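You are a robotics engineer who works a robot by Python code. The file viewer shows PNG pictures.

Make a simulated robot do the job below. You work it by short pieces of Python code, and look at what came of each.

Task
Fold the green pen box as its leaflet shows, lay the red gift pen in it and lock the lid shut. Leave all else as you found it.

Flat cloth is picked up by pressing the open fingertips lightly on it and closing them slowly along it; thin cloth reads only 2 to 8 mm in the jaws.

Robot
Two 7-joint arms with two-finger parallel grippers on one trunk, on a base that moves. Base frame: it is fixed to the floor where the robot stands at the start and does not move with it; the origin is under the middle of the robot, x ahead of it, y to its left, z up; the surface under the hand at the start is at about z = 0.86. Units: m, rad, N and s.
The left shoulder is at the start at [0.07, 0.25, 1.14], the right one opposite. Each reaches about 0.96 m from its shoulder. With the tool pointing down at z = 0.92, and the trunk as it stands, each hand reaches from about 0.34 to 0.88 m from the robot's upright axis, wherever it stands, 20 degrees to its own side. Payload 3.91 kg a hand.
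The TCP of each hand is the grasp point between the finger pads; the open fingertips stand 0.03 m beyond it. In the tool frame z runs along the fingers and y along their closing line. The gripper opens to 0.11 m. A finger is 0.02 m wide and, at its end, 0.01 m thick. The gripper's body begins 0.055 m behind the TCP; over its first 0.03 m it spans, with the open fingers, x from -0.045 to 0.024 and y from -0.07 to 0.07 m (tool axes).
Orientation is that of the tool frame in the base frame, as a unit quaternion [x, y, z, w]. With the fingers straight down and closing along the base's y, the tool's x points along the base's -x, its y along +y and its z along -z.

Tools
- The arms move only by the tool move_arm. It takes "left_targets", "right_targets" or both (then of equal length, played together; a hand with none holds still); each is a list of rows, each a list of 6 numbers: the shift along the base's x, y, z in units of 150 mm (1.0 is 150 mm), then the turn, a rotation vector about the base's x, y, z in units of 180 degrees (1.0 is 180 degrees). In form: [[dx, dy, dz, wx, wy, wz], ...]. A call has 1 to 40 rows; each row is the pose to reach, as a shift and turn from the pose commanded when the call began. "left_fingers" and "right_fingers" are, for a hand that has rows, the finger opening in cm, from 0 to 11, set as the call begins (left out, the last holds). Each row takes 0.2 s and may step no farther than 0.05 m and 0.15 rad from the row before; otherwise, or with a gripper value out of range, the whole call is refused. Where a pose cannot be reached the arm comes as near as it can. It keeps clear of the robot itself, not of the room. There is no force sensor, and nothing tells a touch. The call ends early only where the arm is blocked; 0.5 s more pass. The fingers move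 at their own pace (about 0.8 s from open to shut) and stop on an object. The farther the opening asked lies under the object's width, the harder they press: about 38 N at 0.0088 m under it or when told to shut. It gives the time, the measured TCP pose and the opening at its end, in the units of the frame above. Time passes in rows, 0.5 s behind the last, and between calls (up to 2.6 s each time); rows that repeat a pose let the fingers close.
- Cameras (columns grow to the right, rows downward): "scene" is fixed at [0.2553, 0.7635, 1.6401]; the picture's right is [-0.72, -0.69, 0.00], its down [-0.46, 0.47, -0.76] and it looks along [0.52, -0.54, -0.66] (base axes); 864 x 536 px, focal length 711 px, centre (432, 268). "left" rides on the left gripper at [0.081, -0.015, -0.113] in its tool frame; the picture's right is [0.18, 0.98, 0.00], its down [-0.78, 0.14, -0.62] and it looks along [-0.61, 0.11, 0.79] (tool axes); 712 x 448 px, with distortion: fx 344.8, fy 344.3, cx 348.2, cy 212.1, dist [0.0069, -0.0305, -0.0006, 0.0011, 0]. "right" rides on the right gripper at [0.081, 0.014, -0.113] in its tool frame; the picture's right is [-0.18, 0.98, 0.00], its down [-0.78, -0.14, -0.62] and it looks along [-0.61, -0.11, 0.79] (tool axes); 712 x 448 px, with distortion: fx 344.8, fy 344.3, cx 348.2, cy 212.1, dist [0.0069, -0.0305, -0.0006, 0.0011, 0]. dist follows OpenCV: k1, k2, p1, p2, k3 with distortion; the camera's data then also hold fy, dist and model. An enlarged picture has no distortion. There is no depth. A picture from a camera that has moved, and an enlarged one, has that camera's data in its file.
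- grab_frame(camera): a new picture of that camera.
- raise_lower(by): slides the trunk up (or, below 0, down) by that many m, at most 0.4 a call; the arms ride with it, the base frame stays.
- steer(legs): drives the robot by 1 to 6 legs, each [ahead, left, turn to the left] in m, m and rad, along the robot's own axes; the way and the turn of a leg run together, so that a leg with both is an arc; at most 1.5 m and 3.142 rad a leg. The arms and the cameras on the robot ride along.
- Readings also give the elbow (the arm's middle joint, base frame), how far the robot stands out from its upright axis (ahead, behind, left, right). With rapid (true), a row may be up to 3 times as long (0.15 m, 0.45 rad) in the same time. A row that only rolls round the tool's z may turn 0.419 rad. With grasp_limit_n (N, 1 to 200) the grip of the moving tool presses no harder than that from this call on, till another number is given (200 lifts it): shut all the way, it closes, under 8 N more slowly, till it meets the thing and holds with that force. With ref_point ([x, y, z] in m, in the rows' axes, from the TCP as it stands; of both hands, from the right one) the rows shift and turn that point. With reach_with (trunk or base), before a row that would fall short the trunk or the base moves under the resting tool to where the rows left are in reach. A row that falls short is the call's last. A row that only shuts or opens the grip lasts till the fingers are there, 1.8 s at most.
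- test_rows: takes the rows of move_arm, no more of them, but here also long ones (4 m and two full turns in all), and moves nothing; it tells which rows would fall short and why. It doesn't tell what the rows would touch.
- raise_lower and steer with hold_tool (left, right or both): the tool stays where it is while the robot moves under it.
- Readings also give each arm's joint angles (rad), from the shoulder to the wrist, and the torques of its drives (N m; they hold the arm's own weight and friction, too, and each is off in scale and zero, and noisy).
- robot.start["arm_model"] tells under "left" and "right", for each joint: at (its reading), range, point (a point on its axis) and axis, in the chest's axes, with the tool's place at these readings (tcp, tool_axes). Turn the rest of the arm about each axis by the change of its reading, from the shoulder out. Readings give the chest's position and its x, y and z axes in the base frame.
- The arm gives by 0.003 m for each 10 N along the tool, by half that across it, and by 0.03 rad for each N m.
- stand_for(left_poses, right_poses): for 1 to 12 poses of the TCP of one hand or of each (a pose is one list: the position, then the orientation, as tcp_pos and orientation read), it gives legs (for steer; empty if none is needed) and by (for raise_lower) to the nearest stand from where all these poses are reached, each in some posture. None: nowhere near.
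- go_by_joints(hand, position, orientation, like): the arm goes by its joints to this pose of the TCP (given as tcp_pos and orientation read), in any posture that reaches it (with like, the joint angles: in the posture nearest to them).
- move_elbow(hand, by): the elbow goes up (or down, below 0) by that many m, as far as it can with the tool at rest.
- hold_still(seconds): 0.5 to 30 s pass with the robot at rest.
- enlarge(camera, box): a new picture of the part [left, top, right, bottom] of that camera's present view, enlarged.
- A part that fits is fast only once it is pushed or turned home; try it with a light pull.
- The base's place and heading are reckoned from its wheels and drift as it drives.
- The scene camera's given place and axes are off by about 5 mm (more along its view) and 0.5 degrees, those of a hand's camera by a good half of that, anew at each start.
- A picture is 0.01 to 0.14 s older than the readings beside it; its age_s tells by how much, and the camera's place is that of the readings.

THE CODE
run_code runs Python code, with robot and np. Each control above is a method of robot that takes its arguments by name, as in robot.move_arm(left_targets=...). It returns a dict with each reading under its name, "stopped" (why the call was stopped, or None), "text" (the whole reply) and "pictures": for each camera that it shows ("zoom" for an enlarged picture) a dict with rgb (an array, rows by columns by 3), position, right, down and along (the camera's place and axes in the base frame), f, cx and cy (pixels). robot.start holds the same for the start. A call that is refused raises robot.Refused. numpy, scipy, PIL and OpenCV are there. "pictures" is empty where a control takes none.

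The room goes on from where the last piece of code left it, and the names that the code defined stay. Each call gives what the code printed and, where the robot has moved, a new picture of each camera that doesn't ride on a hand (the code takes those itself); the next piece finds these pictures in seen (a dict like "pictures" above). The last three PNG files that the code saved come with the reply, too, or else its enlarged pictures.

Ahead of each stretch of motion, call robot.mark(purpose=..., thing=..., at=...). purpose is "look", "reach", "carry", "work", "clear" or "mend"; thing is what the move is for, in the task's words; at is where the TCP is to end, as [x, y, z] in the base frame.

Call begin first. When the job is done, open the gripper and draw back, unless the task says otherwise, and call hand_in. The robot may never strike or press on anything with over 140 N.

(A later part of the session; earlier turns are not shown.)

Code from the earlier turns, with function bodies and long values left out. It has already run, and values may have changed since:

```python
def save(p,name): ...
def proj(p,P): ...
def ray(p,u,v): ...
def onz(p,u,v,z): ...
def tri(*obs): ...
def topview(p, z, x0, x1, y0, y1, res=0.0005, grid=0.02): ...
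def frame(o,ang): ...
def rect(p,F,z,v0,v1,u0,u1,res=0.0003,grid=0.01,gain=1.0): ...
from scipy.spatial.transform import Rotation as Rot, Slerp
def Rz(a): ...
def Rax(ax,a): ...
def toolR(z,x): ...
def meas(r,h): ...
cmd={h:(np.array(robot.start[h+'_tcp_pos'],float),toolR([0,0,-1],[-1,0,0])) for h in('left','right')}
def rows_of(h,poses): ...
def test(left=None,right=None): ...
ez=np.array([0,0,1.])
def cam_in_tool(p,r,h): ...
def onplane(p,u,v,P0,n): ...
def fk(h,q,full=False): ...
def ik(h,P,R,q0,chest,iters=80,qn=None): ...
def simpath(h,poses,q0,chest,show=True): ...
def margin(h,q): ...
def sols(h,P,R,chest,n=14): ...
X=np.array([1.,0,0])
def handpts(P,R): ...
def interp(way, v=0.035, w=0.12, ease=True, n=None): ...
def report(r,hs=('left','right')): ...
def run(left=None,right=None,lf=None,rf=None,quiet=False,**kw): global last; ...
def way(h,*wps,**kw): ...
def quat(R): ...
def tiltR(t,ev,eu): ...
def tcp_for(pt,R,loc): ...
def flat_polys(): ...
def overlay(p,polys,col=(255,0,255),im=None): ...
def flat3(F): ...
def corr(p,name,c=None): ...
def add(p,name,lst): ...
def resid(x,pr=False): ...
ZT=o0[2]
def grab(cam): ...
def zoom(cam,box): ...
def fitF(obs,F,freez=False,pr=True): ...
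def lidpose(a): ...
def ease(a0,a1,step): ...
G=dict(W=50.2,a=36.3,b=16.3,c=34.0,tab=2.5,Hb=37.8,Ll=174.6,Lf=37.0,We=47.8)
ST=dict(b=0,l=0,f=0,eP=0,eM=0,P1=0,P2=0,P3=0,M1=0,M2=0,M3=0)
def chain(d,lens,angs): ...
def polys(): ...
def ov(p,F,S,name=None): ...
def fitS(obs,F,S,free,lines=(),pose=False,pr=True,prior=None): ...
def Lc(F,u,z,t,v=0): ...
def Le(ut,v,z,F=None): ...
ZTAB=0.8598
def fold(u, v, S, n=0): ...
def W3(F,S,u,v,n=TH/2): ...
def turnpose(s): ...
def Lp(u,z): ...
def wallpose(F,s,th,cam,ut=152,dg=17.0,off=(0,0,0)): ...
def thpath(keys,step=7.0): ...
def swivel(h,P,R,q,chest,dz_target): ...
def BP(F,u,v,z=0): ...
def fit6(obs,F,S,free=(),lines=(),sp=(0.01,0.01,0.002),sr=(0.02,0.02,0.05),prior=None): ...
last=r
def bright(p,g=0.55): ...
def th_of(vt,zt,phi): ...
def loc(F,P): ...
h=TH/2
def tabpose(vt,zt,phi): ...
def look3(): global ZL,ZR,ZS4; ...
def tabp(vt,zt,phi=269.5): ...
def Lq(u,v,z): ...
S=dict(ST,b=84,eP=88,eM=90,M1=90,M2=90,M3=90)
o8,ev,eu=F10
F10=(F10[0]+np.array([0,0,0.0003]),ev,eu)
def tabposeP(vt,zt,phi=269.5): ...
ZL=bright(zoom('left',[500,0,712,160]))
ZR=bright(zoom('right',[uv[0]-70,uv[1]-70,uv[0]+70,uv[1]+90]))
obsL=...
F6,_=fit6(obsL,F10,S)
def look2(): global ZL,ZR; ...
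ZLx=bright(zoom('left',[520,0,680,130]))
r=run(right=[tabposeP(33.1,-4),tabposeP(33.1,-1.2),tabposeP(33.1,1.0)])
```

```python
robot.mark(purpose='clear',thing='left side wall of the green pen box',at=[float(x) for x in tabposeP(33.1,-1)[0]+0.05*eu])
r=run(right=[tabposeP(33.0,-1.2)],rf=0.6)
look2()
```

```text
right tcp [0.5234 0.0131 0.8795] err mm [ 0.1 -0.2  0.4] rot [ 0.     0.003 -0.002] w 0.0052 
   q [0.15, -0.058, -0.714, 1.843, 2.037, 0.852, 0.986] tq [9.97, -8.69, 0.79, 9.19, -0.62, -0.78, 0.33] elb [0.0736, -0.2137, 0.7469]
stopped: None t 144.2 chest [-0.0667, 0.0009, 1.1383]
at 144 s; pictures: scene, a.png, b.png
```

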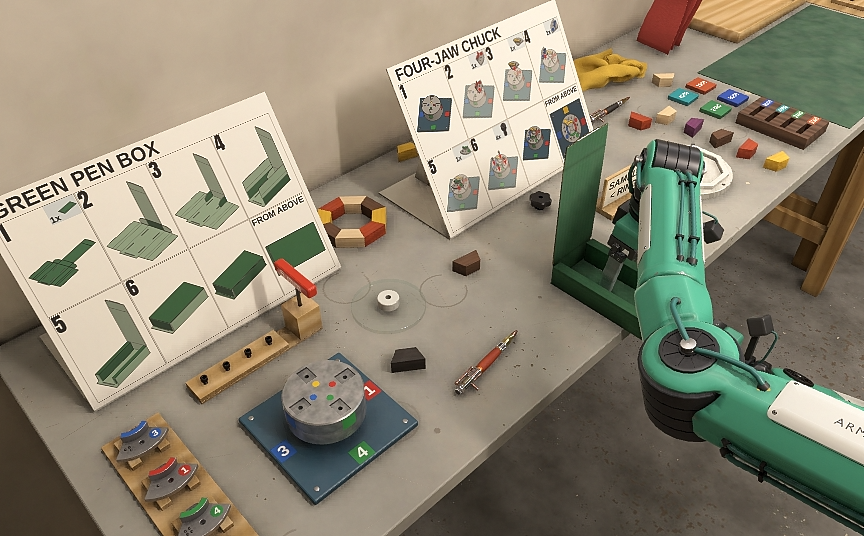

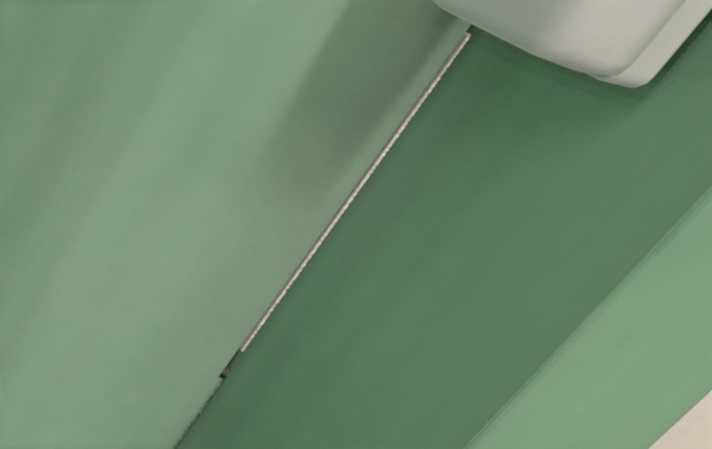

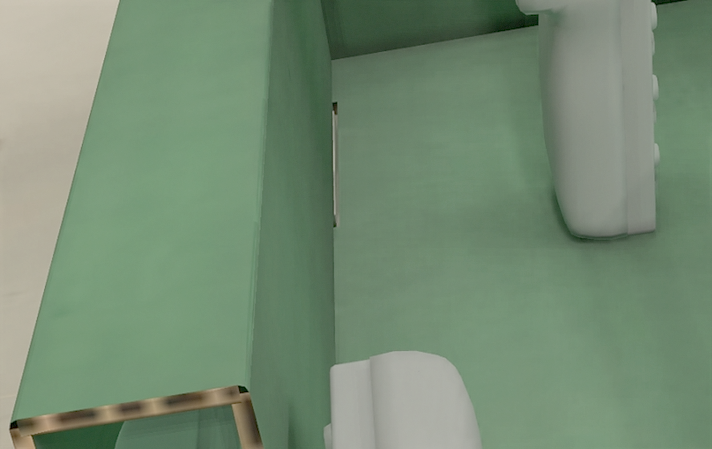

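```python
robot.mark(purpose='work',thing='green pen box',at=[float(x) for x in tabposeP(33.8,-1.0)[0]])
r=run(right=[tabposeP(33.8,-1.0,269)],rf=0,grasp_limit_n=15)
pen_tip=np.array([0.6795,0.144,0.866]); pen_end=np.array([0.664,0.294,0.868])
dp=pen_end-pen_tip; dp[2]=0; dp/=np.linalg.norm(dp)
Rpen=toolR(-ez,dp); gp=pen_tip+dp*0.080; gp[2]=ZTAB+0.0015+0.0295
robot.mark(purpose='reach',thing='red gift pen',at=[float(x) for x in gp])
p,R=cmd['left']
pl=way('left',(p+0.03*ez,R),(p+0.07*ez+0.012*eu,R),(np.array([0.625,0.08,0.975]),Rz(-45)@toolR(-ez,-X)),(gp+0.06*ez,Rpen))
print(len(pl),test(left=pl)['text'])
r=run(left=pl[:4],quiet=True)
r=run(left=pl[4:],lf=4.0)
L3=grab('left'); save(L3,'a.png'); ZS4=zoom('scene',[530,110,720,370]); save(ZS4,'b.png'); R3=grab('right'); save(bright(R3,0.7),'c.png')
```

```text
right tcp [0.5232 0.0138 0.8796] err mm [-0.1 -0.4  0.3] rot [-0.001 -0.    -0.   ] w 0.0008 
   q [0.152, -0.058, -0.717, 1.84, 2.028, 0.852, 0.984] tq [10.41, -8.12, 1.16, 7.17, -0.37, -0.36, 0.31] elb [0.0736, -0.2137, 0.7469]
stopped: None t 144.8 chest [-0.0669, 0.0009, 1.1383]
18 every row is in reach
left tcp [0.6712 0.2225 0.9503] err mm [-0.1 -1.1 -0.5] rot [-0.003 -0.006  0.002] w 0.0399 
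   q [1.443, 0.501, -1.319, 1.161, 1.388, -1.693, -0.833] tq [29.48, 0.86, 7.5, 1.55, -0.37, 0.01, 0.21] elb [0.356, 0.423, 1.1014]
stopped: None t 149.8 chest [-0.0657, 0.0015, 1.1398]
at 150 s; pictures: scene, a.png, b.png, c.png
```

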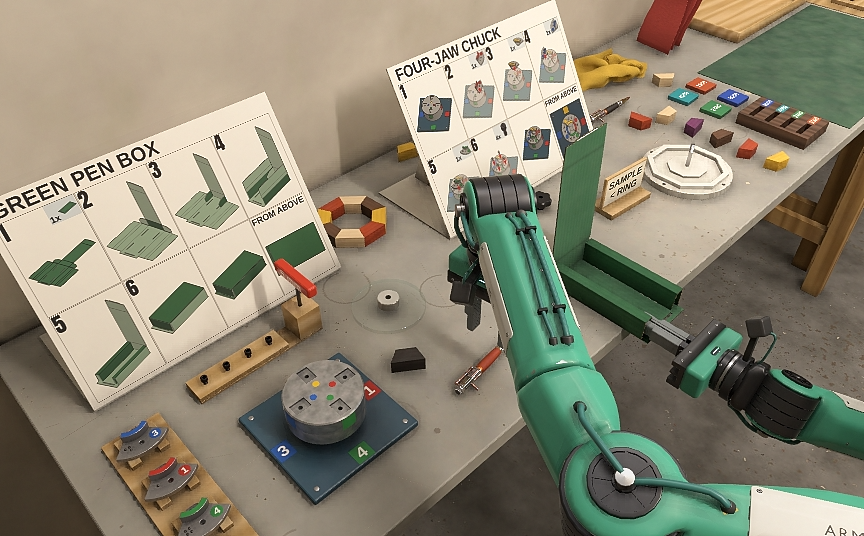

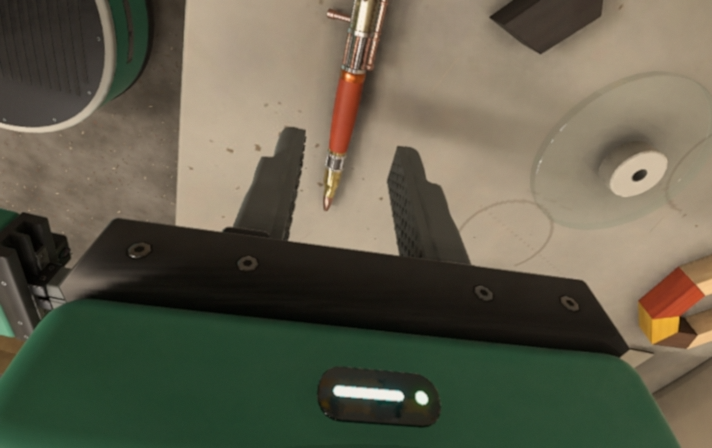

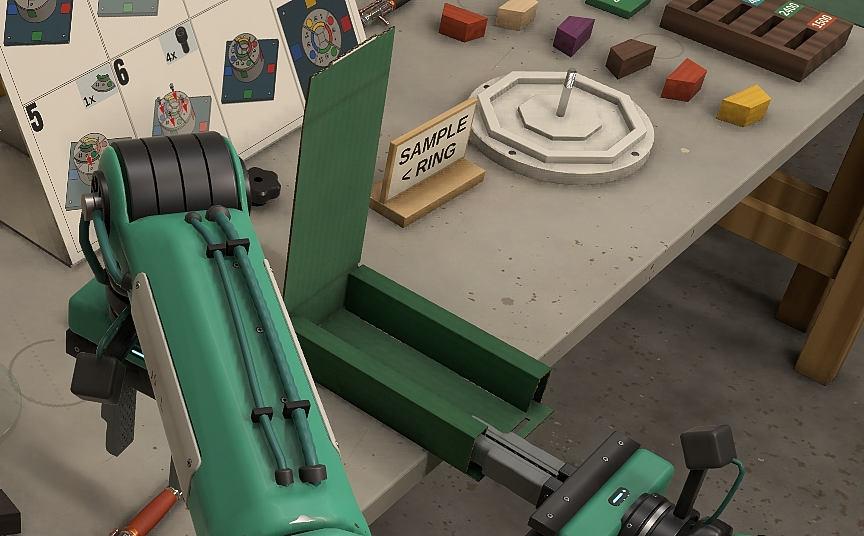

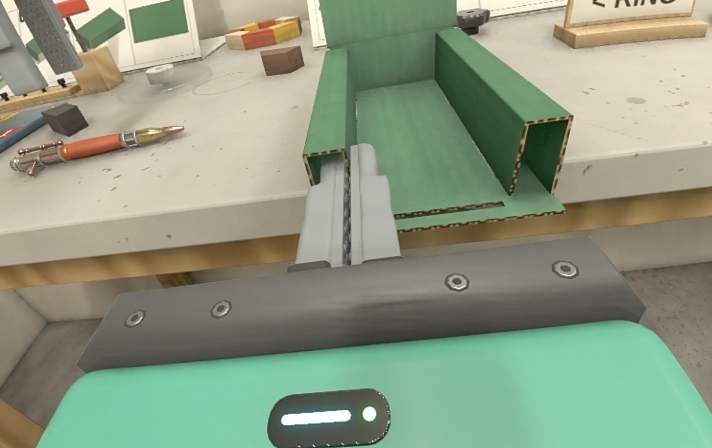

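```python
print(tri((L3,326,209),(R3,185,128))); print(tri((L3,353,74),(R3,65,151)))
print(onz(L3,326,209,0.866),onz(L3,353,74,0.868),onz(L3,337,153,0.868),onz(R3,10,165,0.868))
a_=onz(L3,337,153,0.868); b_=onz(L3,353,74,0.868); dp=b_-a_; dp/=np.linalg.norm(dp); print(dp)
```

```text
(array([0.6756, 0.1485, 0.867 ]), [7.950641424919359e-05, 7.950641424915736e-05])
(array([0.6653, 0.2454, 0.8697]), [0.0010245697271195873, 0.0010245697271195203])
[0.6758 0.1477 0.866 ] [0.6662 0.2442 0.868 ] [0.6709 0.1949 0.868 ] [0.6614 0.2979 0.868 ]
[-0.0951  0.9955  0.    ]
at 150 s; pictures: none, as the robot has not moved
```

```python
pen_tip=np.array([0.6757,0.148,0.866]); dp=np.array([-0.096,0.9954,0])
Rpen=toolR(-ez,dp); gp=pen_tip+dp*0.081; gp[2]=ZTAB+0.002+0.0295
gpc=gp+np.array([0.0,0.0008,0])
r=run(left=way('left',(gpc+0.02*ez,Rpen),(gpc,Rpen),v=0.018))
r=run(left=[(gpc,Rpen)],lf=0,grasp_limit_n=25)
ppen,Rpen_m=meas(r,'left')
L3=grab('left'); save(L3,'a.png')
```

```text
left tcp [0.6675 0.2303 0.8924] err mm [-0.4  0.9  1.1] rot [-0.004 -0.004 -0.001] w 0.0399 
   q [1.374, 0.515, -1.353, 1.162, 1.363, -1.604, -0.85] tq [29.23, 1.93, 7.7, 2.61, -0.39, 0.14, 0.22] elb [0.3514, 0.4287, 1.0745]
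stopped: None t 151.2 chest [-0.0657, 0.0015, 1.138]
left tcp [0.6675 0.2301 0.8924] err mm [-0.4  0.7  1.1] rot [-0.006  0.003  0.001] w 0.0129 
   q [1.374, 0.513, -1.351, 1.159, 1.368, -1.606, -0.853] tq [29.32, 0.92, 7.83, 2.12, -0.37, 0.1, 0.18] elb [0.3532, 0.43, 1.0737]
stopped: None t 152.8 chest [-0.0657, 0.0015, 1.138]
at 153 s; pictures: scene, a.png
```

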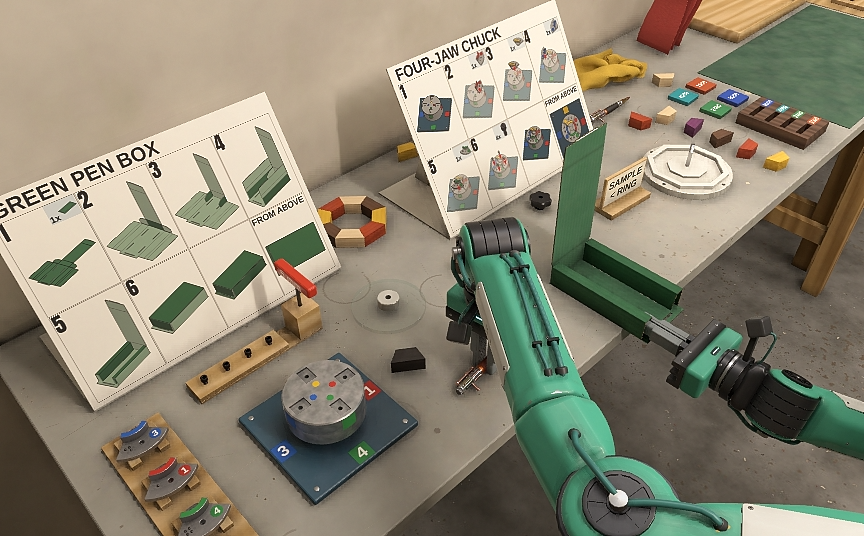

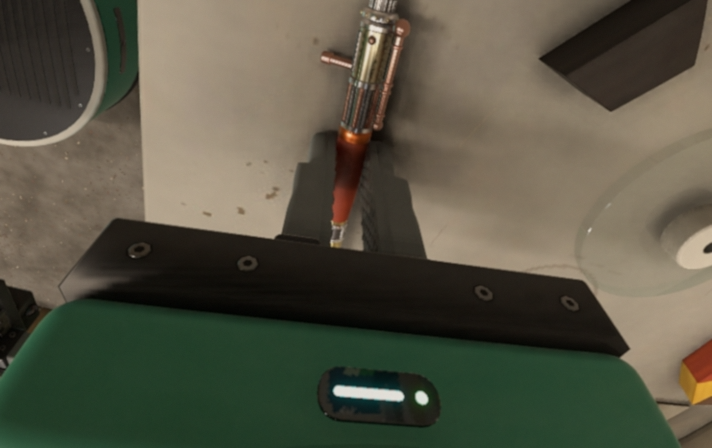

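```python
Rpl=toolR(-ez,eu); zrel=gpc[2]-ZTAB
def Ppl(u,dz,v=0): 
    p=BP(F10,u,v); p[2]=ZT+zrel+dz/1000; return (p,Rpl)
robot.mark(purpose='carry',thing='red gift pen',at=[float(x) for x in Ppl(92,0)[0]])
mid=Rot.from_rotvec(Rot.from_matrix(Rpl@Rpen.T).as_rotvec()*0.55).as_matrix()@Rpen
pl=way('left',(gpc+0.025*ez,Rpen),(gpc+np.array([-0.012,-0.03,0.068]),Rz(10)@Rpen),(np.array([0.615,0.09,0.968]),mid),Ppl(102,70,8),Ppl(95,44),v=0.03,w=0.11)
print(len(pl),test(left=pl)['text'])
r=run(left=pl)
S=dict(ST,b=90,eP=90,eM=90,M1=88,M2=92,M3=88,P1=89,P2=91,P3=89)
L3=grab('left'); ov(L3,F10,S,'a.png'); R3=bright(grab('right'),0.7); ov(R3,F10,S,'b.png');0
```

```text
19 every row is in reach
left tcp [ 0.6089 -0.0207  0.9374] err mm [-1.1  1.3  0.4] rot [-0.002  0.002  0.002] w 0.0129 
   q [1.403, 0.12, -1.307, 1.175, 1.319, -1.724, 0.991] tq [29.53, -0.31, 7.93, 2.81, -0.34, -0.09, 0.2] elb [0.3926, 0.2769, 1.0774]
stopped: None t 157.7 chest [-0.0659, 0.0002, 1.1395]
at 158 s; pictures: scene, a.png, b.png
```

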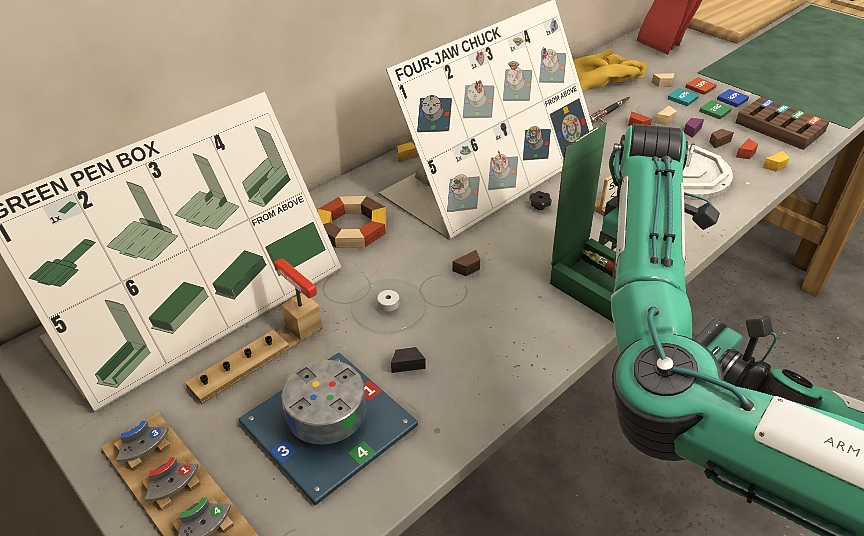

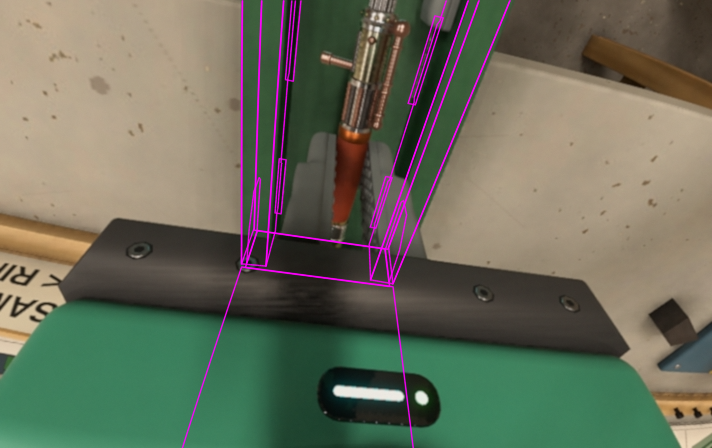

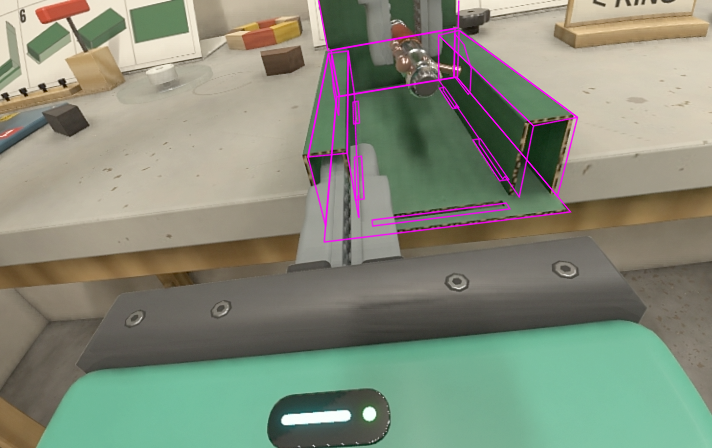

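```python
r=run(left=way('left',Ppl(91,14,-0.5),Ppl(91,-0.3,-0.5),v=0.012))
robot.mark(purpose='clear',thing='red gift pen',at=[float(x) for x in Ppl(95,60)[0]])
r=run(left=[cmd['left']],lf=2.4,grasp_limit_n=200,quiet=True)
r=run(left=way('left',Ppl(92,25),Ppl(96,55),v=0.022))
L3=grab('left'); save(L3,'a.png'); R3=bright(grab('right'),0.7); save(R3,'b.png')
```

```text
left tcp [ 0.6135 -0.021   0.8932] err mm [-0.5  1.6  0.5] rot [-0.002  0.002  0.002] w 0.0129 
   q [1.347, 0.112, -1.328, 1.143, 1.276, -1.669, 0.969] tq [29.49, -1.11, 7.21, 2.96, -0.37, 0.1, 0.25] elb [0.3908, 0.2752, 1.0546]
stopped: None t 159.1 chest [-0.0659, 0.0001, 1.1395]
left tcp [ 0.6093 -0.0214  0.9492] err mm [0.3 0.6 1.2] rot [-0.002  0.002  0.002] w 0.0239 
   q [1.417, 0.122, -1.3, 1.18, 1.33, -1.738, 0.995] tq [29.92, -0.22, 7.74, 2.83, -0.25, -0.05, 0.14] elb [0.3962, 0.2778, 1.0825]
stopped: None t 161.2 chest [-0.0659, 0.0001, 1.1394]
at 161 s; pictures: scene, a.png, b.png
```

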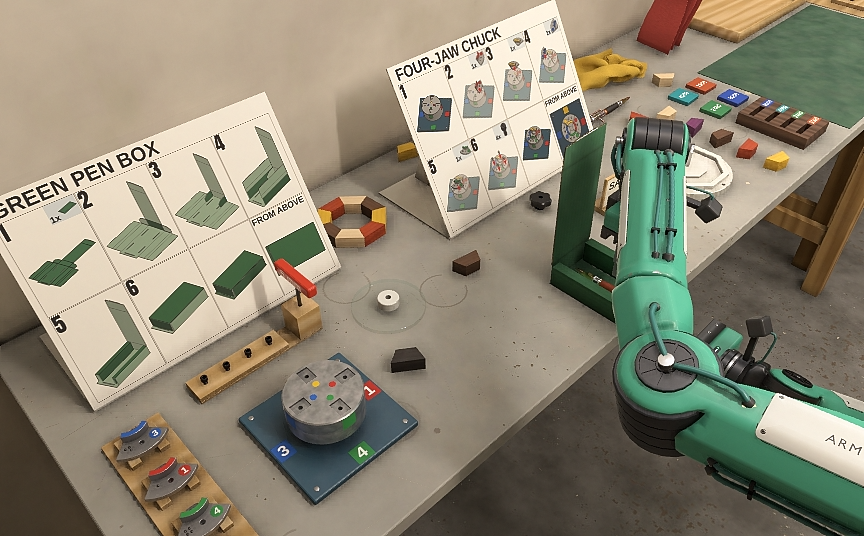

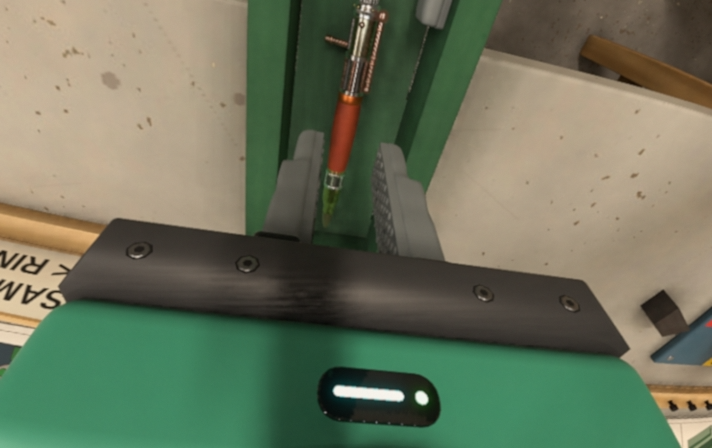

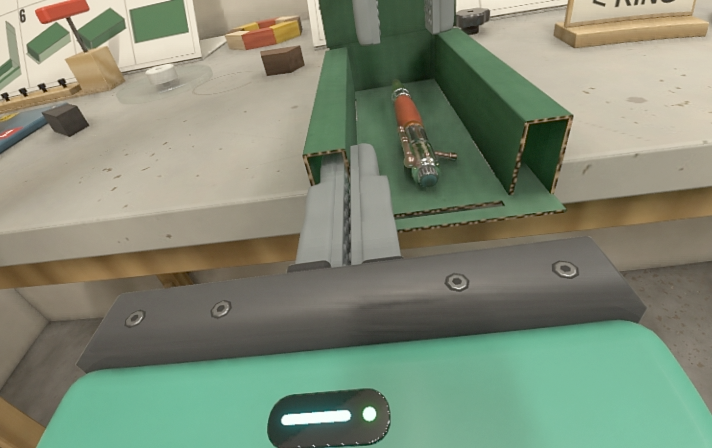

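```python
ZR=bright(zoom('right',[380,90,600,250]),0.7); save(ZR,'a.png')
ZS4=zoom('scene',[535,225,625,310]); save(ZS4,'b.png')
def Rl(lam=50,tau=0):
    l=np.radians(lam); R=toolR(-np.sin(l)*ev-np.cos(l)*ez,ev)
    return Rax(ev,tau)@R
print('front finger dz for tau=10',(Rl(50,10)@np.array([0,-0.055,0]))@ez,(Rl(50,10)@np.array([0,-0.055,0]))@eu)
def Lk(u,v,z,tau=0,lam=50,F=None):
    R=Rl(lam,tau); return (tcp_for(BP(F or F10,u,v,z),R,[0.01,0,0.0295]),R)
p,R=cmd['left']
Rm=Rot.from_rotvec(Rot.from_matrix(Rl()@R.T).as_rotvec()*0.55).as_matrix()@R
wpA=[(np.array([0.615,0.075,0.995]),Rm),Lk(20,92,128,-5),Lk(-22,76,135,-6),Lk(-26,55,137,-6),Lk(-24,26,137,-5)]
wpB=[Lk(-10,24,137,-4),Lk(16,24,134,-2),Lk(38,23,126,0),Lk(48,21,113,0)]
wpC=[Lk(49,16,85,5),Lk(49,10,55,9),Lk(49,8,33,10)]
print(test(left=wpA+wpB+wpC+[Lk(49,8,18,10)])['text'])
```

```text
front finger dz for tau=10 0.00955064977168117 0.05416442641567145
every row is in reach
at 161 s; pictures: scene, a.png, b.png
```

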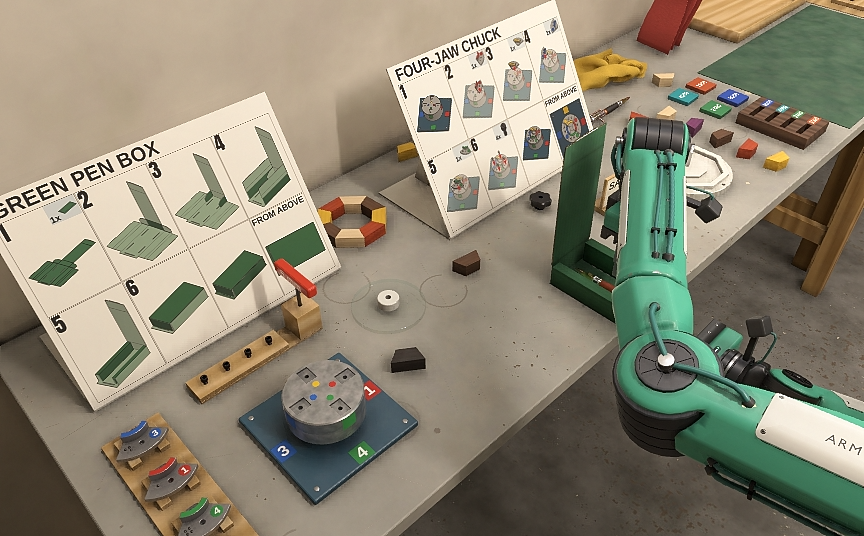

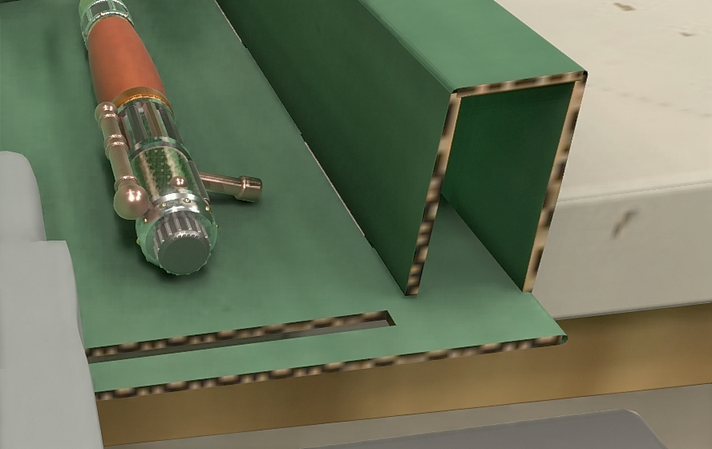

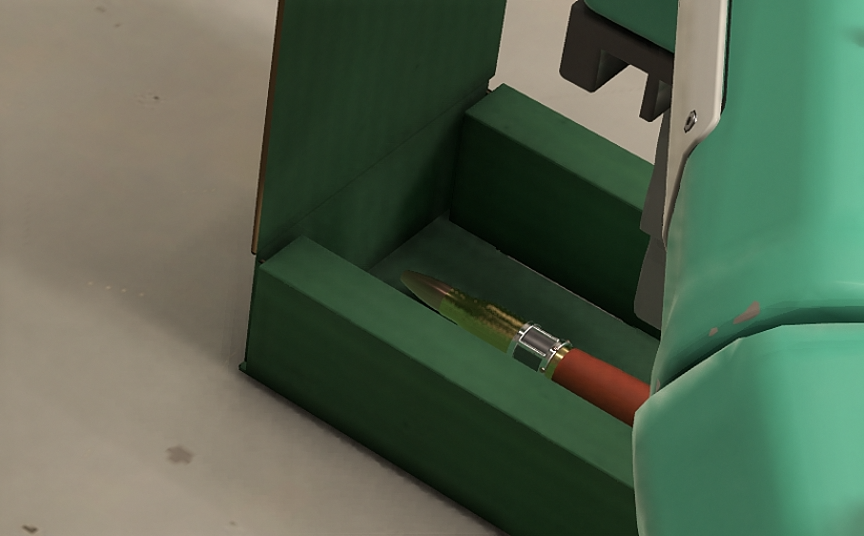

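```python
obs=[(ZR,(388,311),(172.5,-29)),(ZR,(396,326),(176.7,-29)),(ZR,(567,336),(183.3,-50.2)),(ZR,(528,292),(172.3,-51,0)),(ZR,(584,76),(172.3,-86.4,0)),(ZR,(454,95),(172.3,-102.7,0)),(ZR,(411,295),(171,-136.8,0)),(ZS4,(239,367),(0,50.2)),(ZS4,(254,253),(-37.8,50.2,0)),(ZS4,(503,84),(2,-86.4,-h)),(ZS4,(465,111),(2,-102.7,-h))]
F11,S=fit6(obs,F10,S,['M1','M2','M3','b'],prior={'b':3}); print(F11)
robot.mark(purpose='reach',thing='lid of the green pen box',at=[float(x) for x in wpA[-1][0]])
r=run(left=way('left',*wpA,v=0.03),lf=0)
L3=grab('left'); ov(L3,F11,S,'a.png');0
```

```text
d mm [2.5 0.2 0.1] rot deg [ 0.06 -0.25 -0.03] {'M1': (89.7, 1.0), 'M2': (90.5, 2.2), 'M3': (87.8, 2.2), 'b': (89.1, 2.1)} 
res [ 0.1 -0.1  0.5  0.2 -0.7 -0.3  0.2  0.1 -0.3 -0.1  0.3 -0.1  0.   0.2  0.2 -0.3  0.1  0.4  0.2  0.1  0.   0.1]
(array([ 0.7074, -0.0241,  0.8606]), array([0.0243, 0.9997, 0.0012]), array([-0.9997,  0.0243, -0.0044]))
left tcp [0.7265 0.0193 1.025 ] err mm [-1.1  1.9  1. ] rot [-0.002 -0.003  0.   ] w 0.0 
   q [1.346, 0.206, -0.935, 0.834, 1.742, -1.353, -1.141] tq [32.17, -0.16, 5.67, 5.3, 0.21, 0.55, 0.16] elb [0.3882, 0.3171, 1.0688]
stopped: None t 166.2 chest [-0.0654, 0.0009, 1.1423]
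at 166 s; pictures: scene, a.png
```

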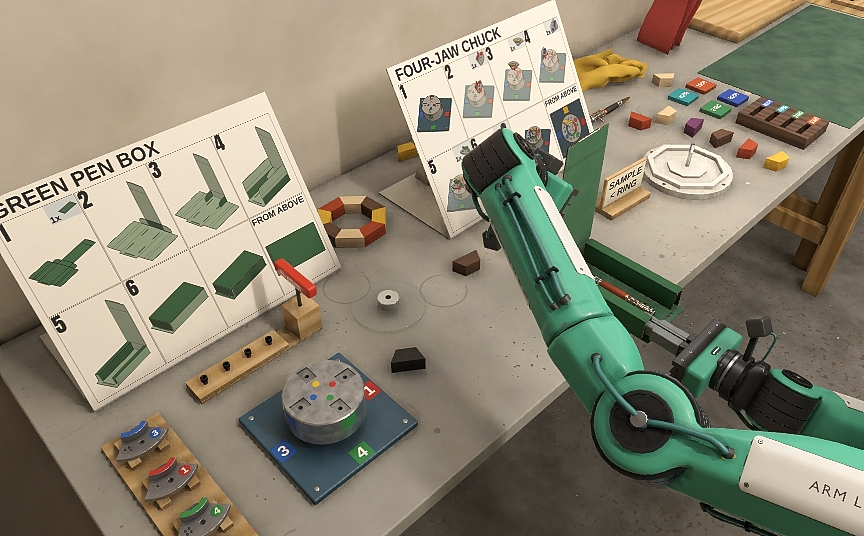

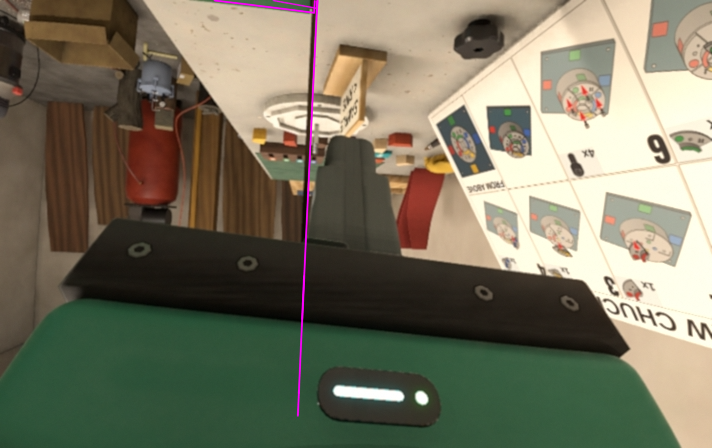

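```python
F10=frame([0.7069,-0.0241,0.8606],-88.62); o8,ev,eu=F10
wpB=[Lk(-10,24,137,-4),Lk(16,24,134,-2),Lk(38,23,126,0),Lk(47,21,115,0)]
robot.mark(purpose='work',thing='lid of the green pen box',at=[float(x) for x in Lk(48.5,8,33,10)[0]])
r=run(left=way('left',*wpB,v=0.013),quiet=True)
r=run(left=way('left',Lk(48,19,104,2),Lk(48.5,16,85,5),Lk(48.5,10,52,9.5),v=0.011),lf=11); report(r,['right'])
S.update(l=82,b=90)
L3=grab('left'); ov(L3,F10,S,'a.png'); R3=bright(grab('right'),0.7); ov(R3,F10,S,'b.png');0
```

```text
left tcp [0.6615 0.0043 0.9388] err mm [-1.9  1.2 -0.1] rot [ 0.     0.001 -0.001] w 0.11 
   q [1.185, 0.253, -0.962, 1.004, 1.78, -1.381, -0.944] tq [30.43, 0.34, 6.01, 5.62, 0.2, 0.27, 0.22] elb [0.3661, 0.3338, 1.0034]
stopped: None t 169.9 chest [-0.0646, 0.0013, 1.1406]
right tcp [0.5235 0.0141 0.8792] err mm [ 0.2 -0.1 -0.1] rot [ 0.    -0.003 -0.004] w 0.0008 
   q [0.15, -0.056, -0.717, 1.834, 2.019, 0.845, 0.997] tq [8.76, -8.23, 0.05, 6.32, -0.19, -0.33, 0.34] elb [0.0766, -0.2127, 0.7518]
stopped: None t 169.9 chest [-0.0646, 0.0013, 1.1406]
at 170 s; pictures: scene, a.png, b.png
```

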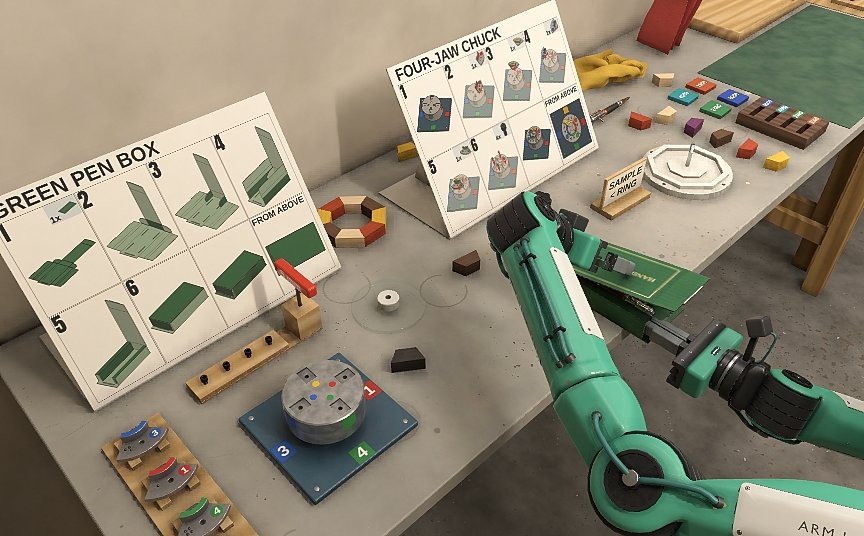

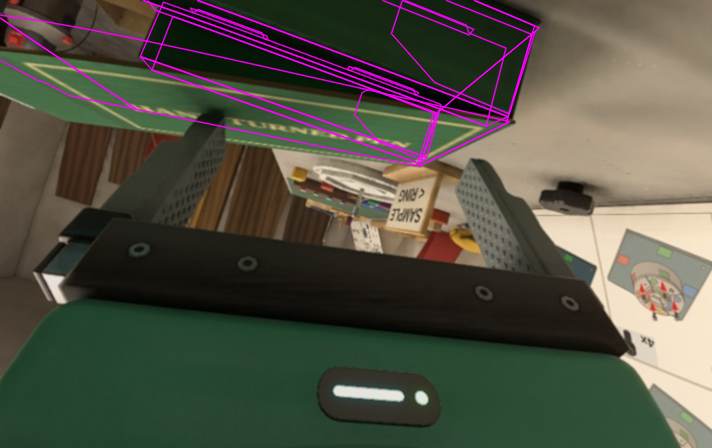

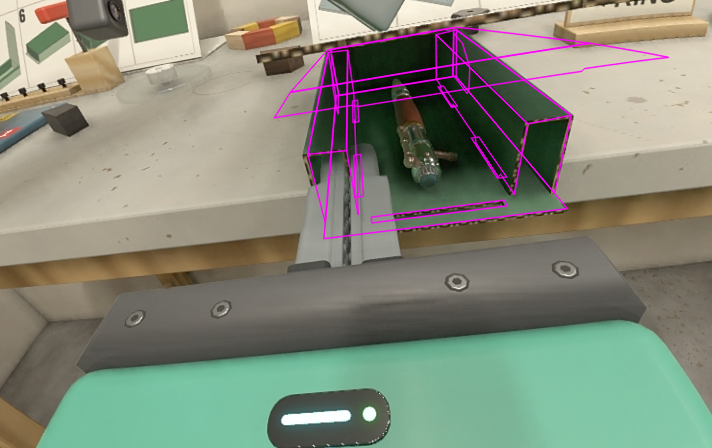

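```python
r=run(left=way('left',Lk(45.5,9,44,10),Lk(45.5,8,33,10),v=0.008))
S.update(l=87.9)
ZL=bright(zoom('left',[330,0,620,220]),0.7); ov(ZL,F10,S,'a.png'); 
p,R=cmd['right']
def Rf(u,z,v=0):
    R=toolR(-eu,ez); return (tcp_for(BP(F10,u,v,z),R,[-0.01,0,0.0295]),R)
robot.mark(purpose='clear',thing='left side wall of the green pen box',at=[float(x) for x in p+0.075*eu])
r=run(right=[(p+0.001*ev,R)],rf=0.6,grasp_limit_n=200,quiet=True)
r=run(right=way('right',(p+0.0015*ev+0.03*eu,R),(p+0.001*ev+0.072*eu,R),v=0.02),quiet=True)
robot.mark(purpose='reach',thing='front flap of the lid',at=[float(x) for x in Rf(203,52)[0]])
pr=way('right',Rf(228,30,18),Rf(226,54,4),Rf(204,54),v=0.018)
print(test(right=pr+[Rf(176,16)])['text'])
r=run(right=pr,rf=4.4)
L3=grab('left'); ov(L3,F10,S,'b.png'); R3=bright(grab('right'),0.7); ov(R3,F10,S,'c.png');0
```

```text
left tcp [0.6656 0.0025 0.9199] err mm [-1.   1.5  0.1] rot [-0.008 -0.001 -0.002] w 0.11 
   q [1.166, 0.234, -0.958, 0.96, 1.777, -1.374, -0.983] tq [30.05, 0.47, 5.79, 6.14, 0.2, 0.36, 0.18] elb [0.3662, 0.3273, 0.9966]
stopped: None t 171.1 chest [-0.0646, 0.0013, 1.1406]
every row is in reach
right tcp [ 0.4736 -0.0197  0.9249] err mm [ 0.1 -1.2  0.3] rot [0.    0.003 0.001] w 0.0441 
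   q [0.077, -0.005, -0.728, 2.086, 2.129, 0.93, 0.826] tq [9.09, -7.54, 0.71, 9.41, -0.74, -0.83, 0.19] elb [0.0437, -0.235, 0.743]
stopped: None t 175.6 chest [-0.0664, 0.0006, 1.1401]
at 176 s; pictures: scene, a.png, b.png, c.png
```

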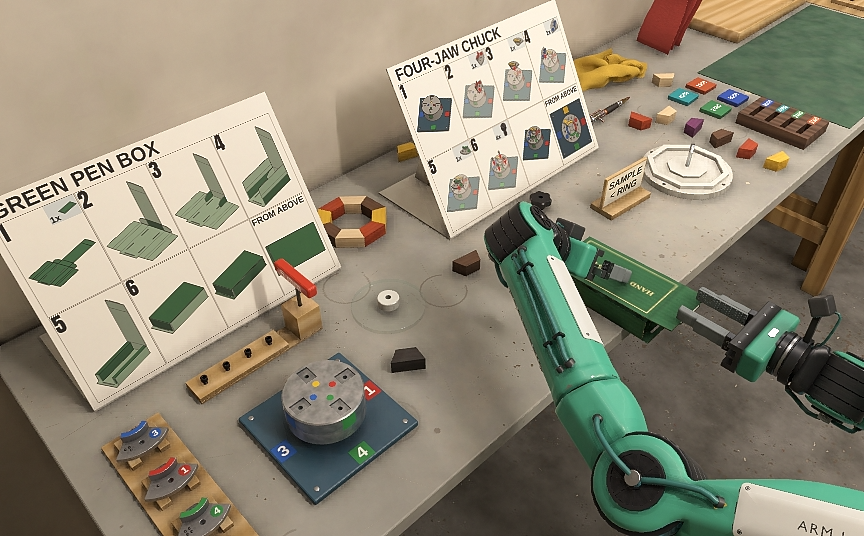

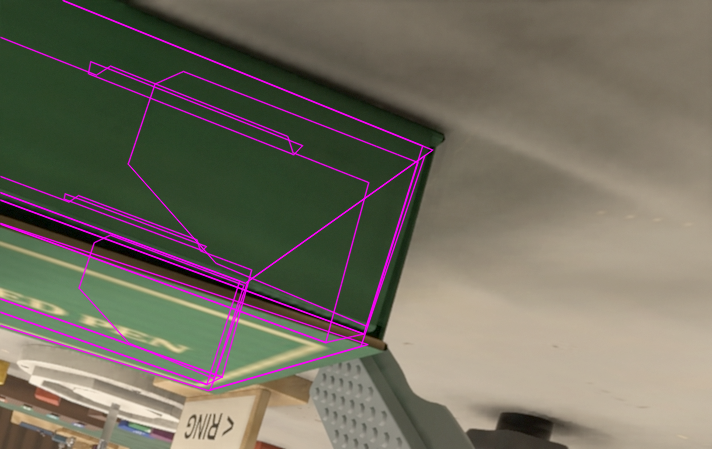

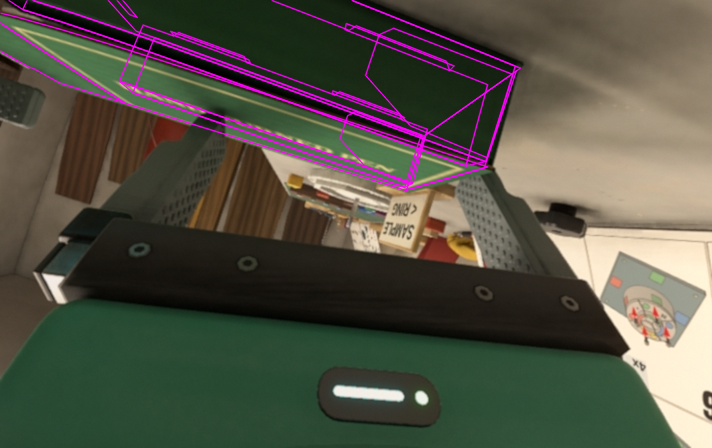

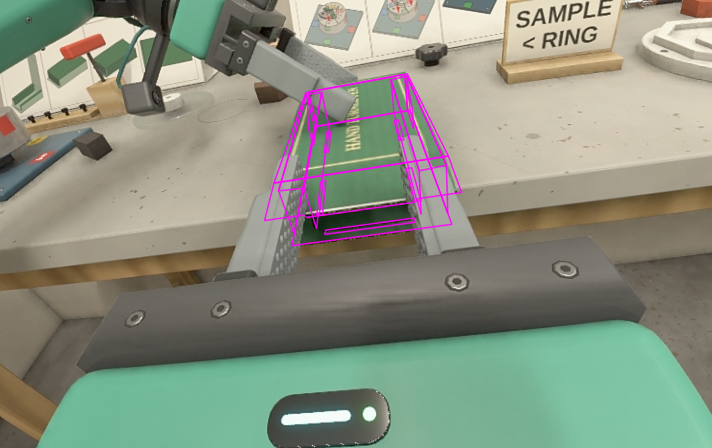

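```python
def arcp(phi,Hz,rho=30,Hu=174.3):
    p=np.radians(phi); return (Hu+rho*np.cos(p)+0.85*np.sin(p),Hz-rho*np.sin(p)+0.85*np.cos(p))
pr=way('right',Rf(204,44,-1),*[Rf(*arcp(a,38),-1) for a in (0,15,30,43,55,64)],Rf(*arcp(66,42),-1),Rf(*arcp(68,45.5),-1),v=0.006)
pl=way('left',Lk(49,8,33,10),n=4)
robot.mark(purpose='work',thing='front flap of the lid',at=[float(x) for x in Rf(*arcp(88,44))[0]])
r=run(left=pl,right=pr)
S.update(f=70)
L3=grab('left'); ov(L3,F10,S,'a.png'); ZR=bright(zoom('right',[250,70,510,260]),0.7); save(ZR,'b.png'); ZS4=bright(zoom('scene',[610,265,720,360]),0.7); ov(ZS4,F10,S,'c.png');0
```

```text
left tcp [0.6631 0.0027 0.9205] err mm [-0.   1.6  0.7] rot [-0.008  0.     0.001] w 0.11 
   q [1.162, 0.241, -0.958, 0.981, 1.775, -1.37, -0.969] tq [28.77, 0.32, 5.52, 6.56, 0.42, -0.15, 0.14] elb [0.3648, 0.3288, 0.9938]
right tcp [ 0.491  -0.0192  0.8884] err mm [-0.1  0.7 -0.2] rot [-0.001  0.003  0.003] w 0.0441 
   q [0.07, 0.009, -0.702, 1.99, 2.079, 0.857, 0.934] tq [10.43, -6.81, 1.55, 8.6, -0.52, -0.9, 0.23] elb [0.0422, -0.238, 0.74]
stopped: None t 178.1 chest [-0.0664, 0.0007, 1.1401]
at 178 s; pictures: scene, a.png, b.png, c.png
```

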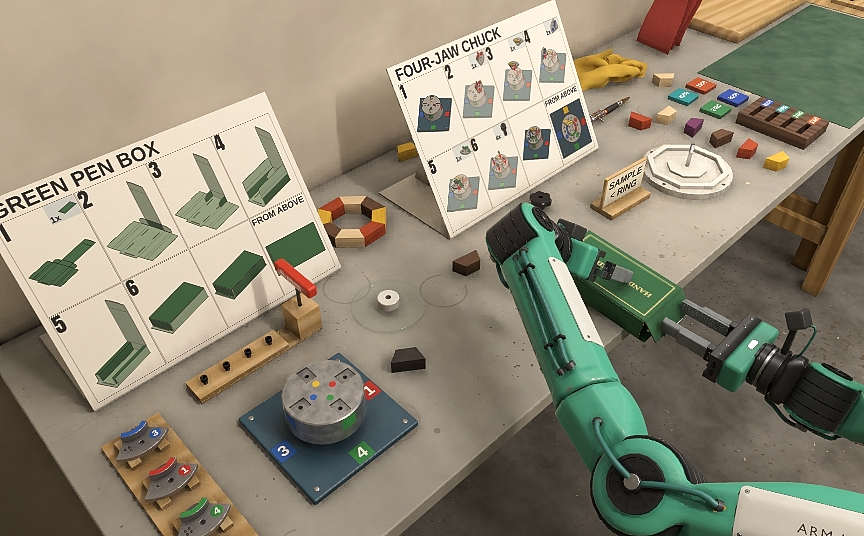

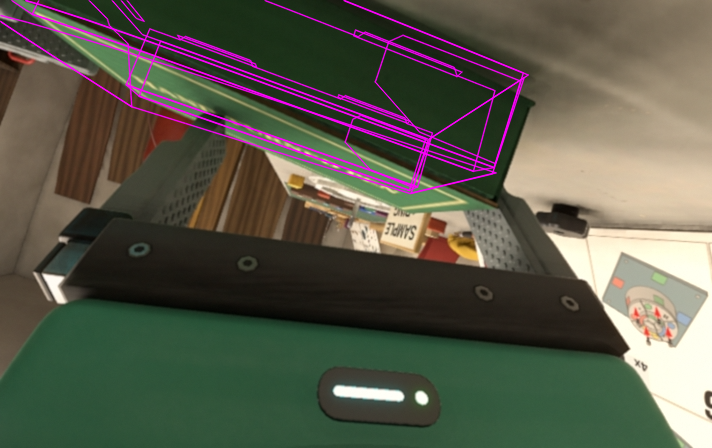

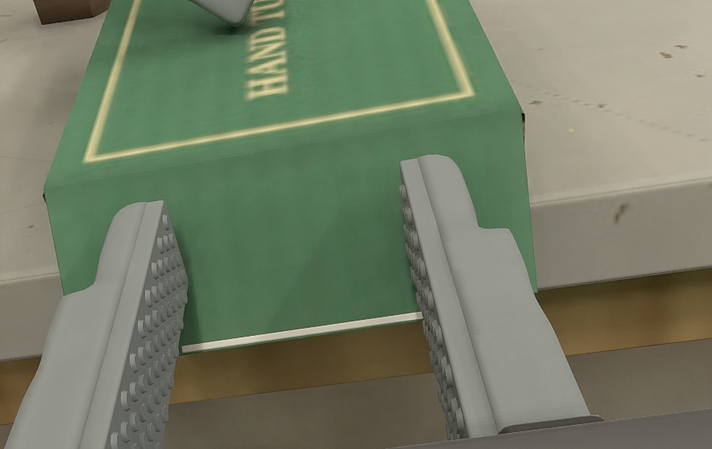

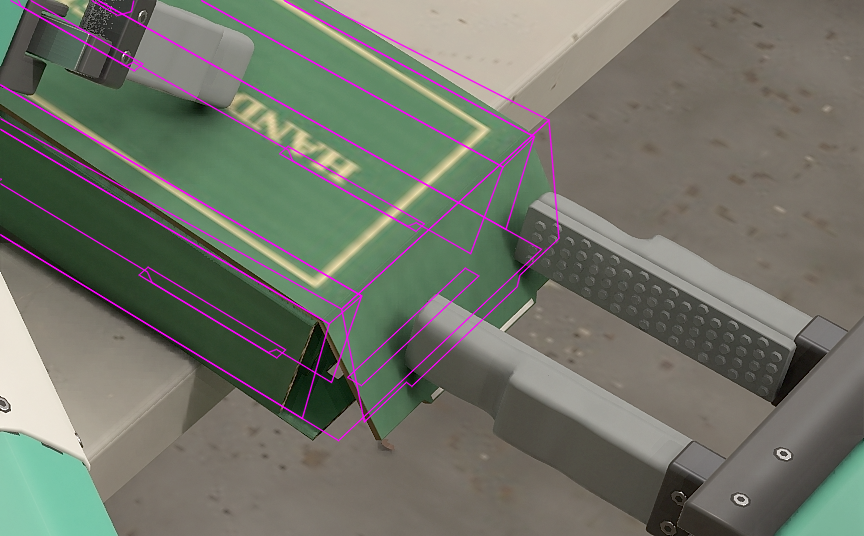

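```python
ZS4=bright(zoom('scene',[610,265,720,360]),0.7); save(ZS4,'a.png'); ZL=bright(zoom('left',[380,40,620,260]),0.7); save(ZL,'b.png')
ZL2_=bright(zoom('left',[0,0,260,170]),0.7); save(ZL2_,'c.png')
```

```text
at 178 s; pictures: a.png, b.png, c.png
```

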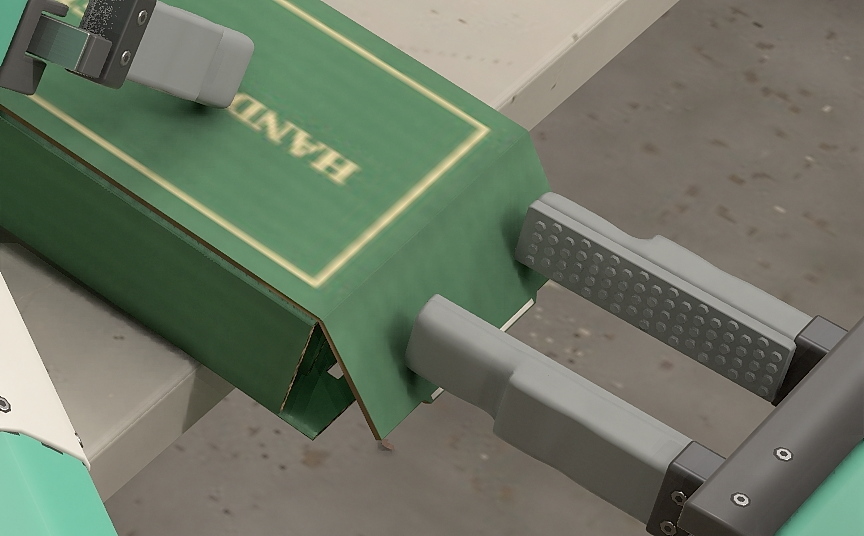

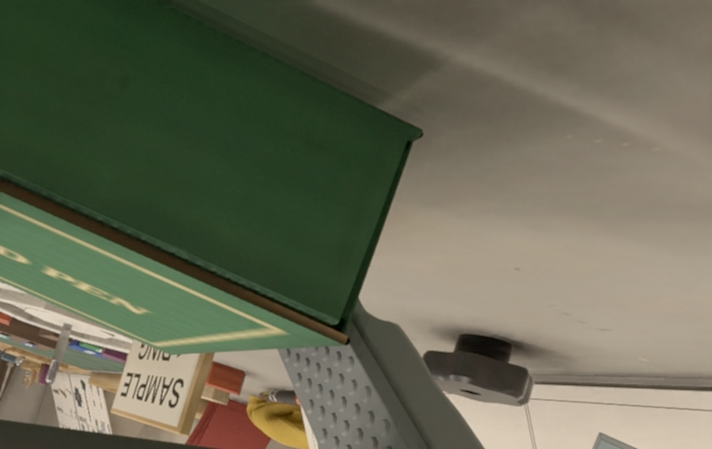

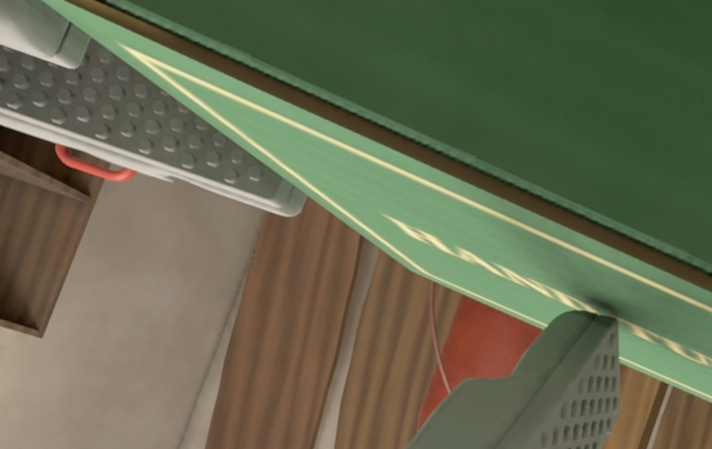

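```python
e_=G['Hb']+G['Ll']; f_=e_+G['Lf']
obs=[(ZS4,(313,437),(183.3,50.2)),(ZS4,(281,412),(172.3,50.2)),(ZS4,(323,320),(-e_,50.2,-h)),(ZS4,(382,438),(-f_,48,-h)),(ZS4,(528,131),(-e_,-50.2,-h)),(ZL,(421,134),(0,50.2,0)),(ZL,(349,337),(-37.8,50.2,0)),(ZL2_,(417,272),(-e_,-50.2,-h)),(ZR,(47,190),(-e_,50.2,-h)),(ZR,(523,112),(-e_,-50.2,-h))]
lines=[(ZR,(186,353),(-f_-2.4,26,-h),(-f_-2.4,-26,-h)),(ZR,(420,320),(-f_-2.4,26,-h),(-f_-2.4,-26,-h))]
F12,S12=fit6(obs,F10,dict(S,l=90,f=55),['l','f'],lines,sp=(0.01,0.01,0.02),sr=(0.03,0.2,0.05)); print(F12)
print('hinge',loc(F10,W3(F12,S12,-e_,0,0)),'tip',loc(F10,W3(F12,S12,-f_-2.5,0,0)),'lip',loc(F10,BP(F12,183.3,0)))
pR,RR=meas(last,'right'); print('R lower edge',loc(F10,pR+RR@np.array([-0.01,0,0.0295])))
pL,RL=meas(last,'left'); print('L corners',loc(F10,pL+RL@np.array([0.01,0.055,0.0295])),loc(F10,pL+RL@np.array([0.01,-0.055,0.0295])))
ov(ZS4,F12,S12,'a.png');0
```

```text
d mm [ 6.4 -0.8  9.6] rot deg [ 0.11 -3.46 -0.34] {'l': (90.3, 0.5), 'f': (44.4, 3.1)} 
res [ 0.  -1.1 -0.5 -0.9 -0.5 -0.4  1.   0.2  0.1  0.   1.2  0.8  0.7 -0.6 -0.9  0.5 -0.5 -0.9  1.  -0.5 -1.5 -2. ]
(array([ 0.7133, -0.0249,  0.8702]), array([0.0299, 0.9995, 0.0035]), array([-0.9977,  0.03  , -0.0603]))
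hinge [170.1292   0.3135  35.9851] tip [196.4945   0.5704   6.5732] lip [176.583    0.4836  -1.4923]
R lower edge [186.4837  -0.2309  17.7171]
L corners [-5.1157  9.338  24.2452] [103.2084   9.3809  43.3733]
at 178 s; pictures: a.png
```

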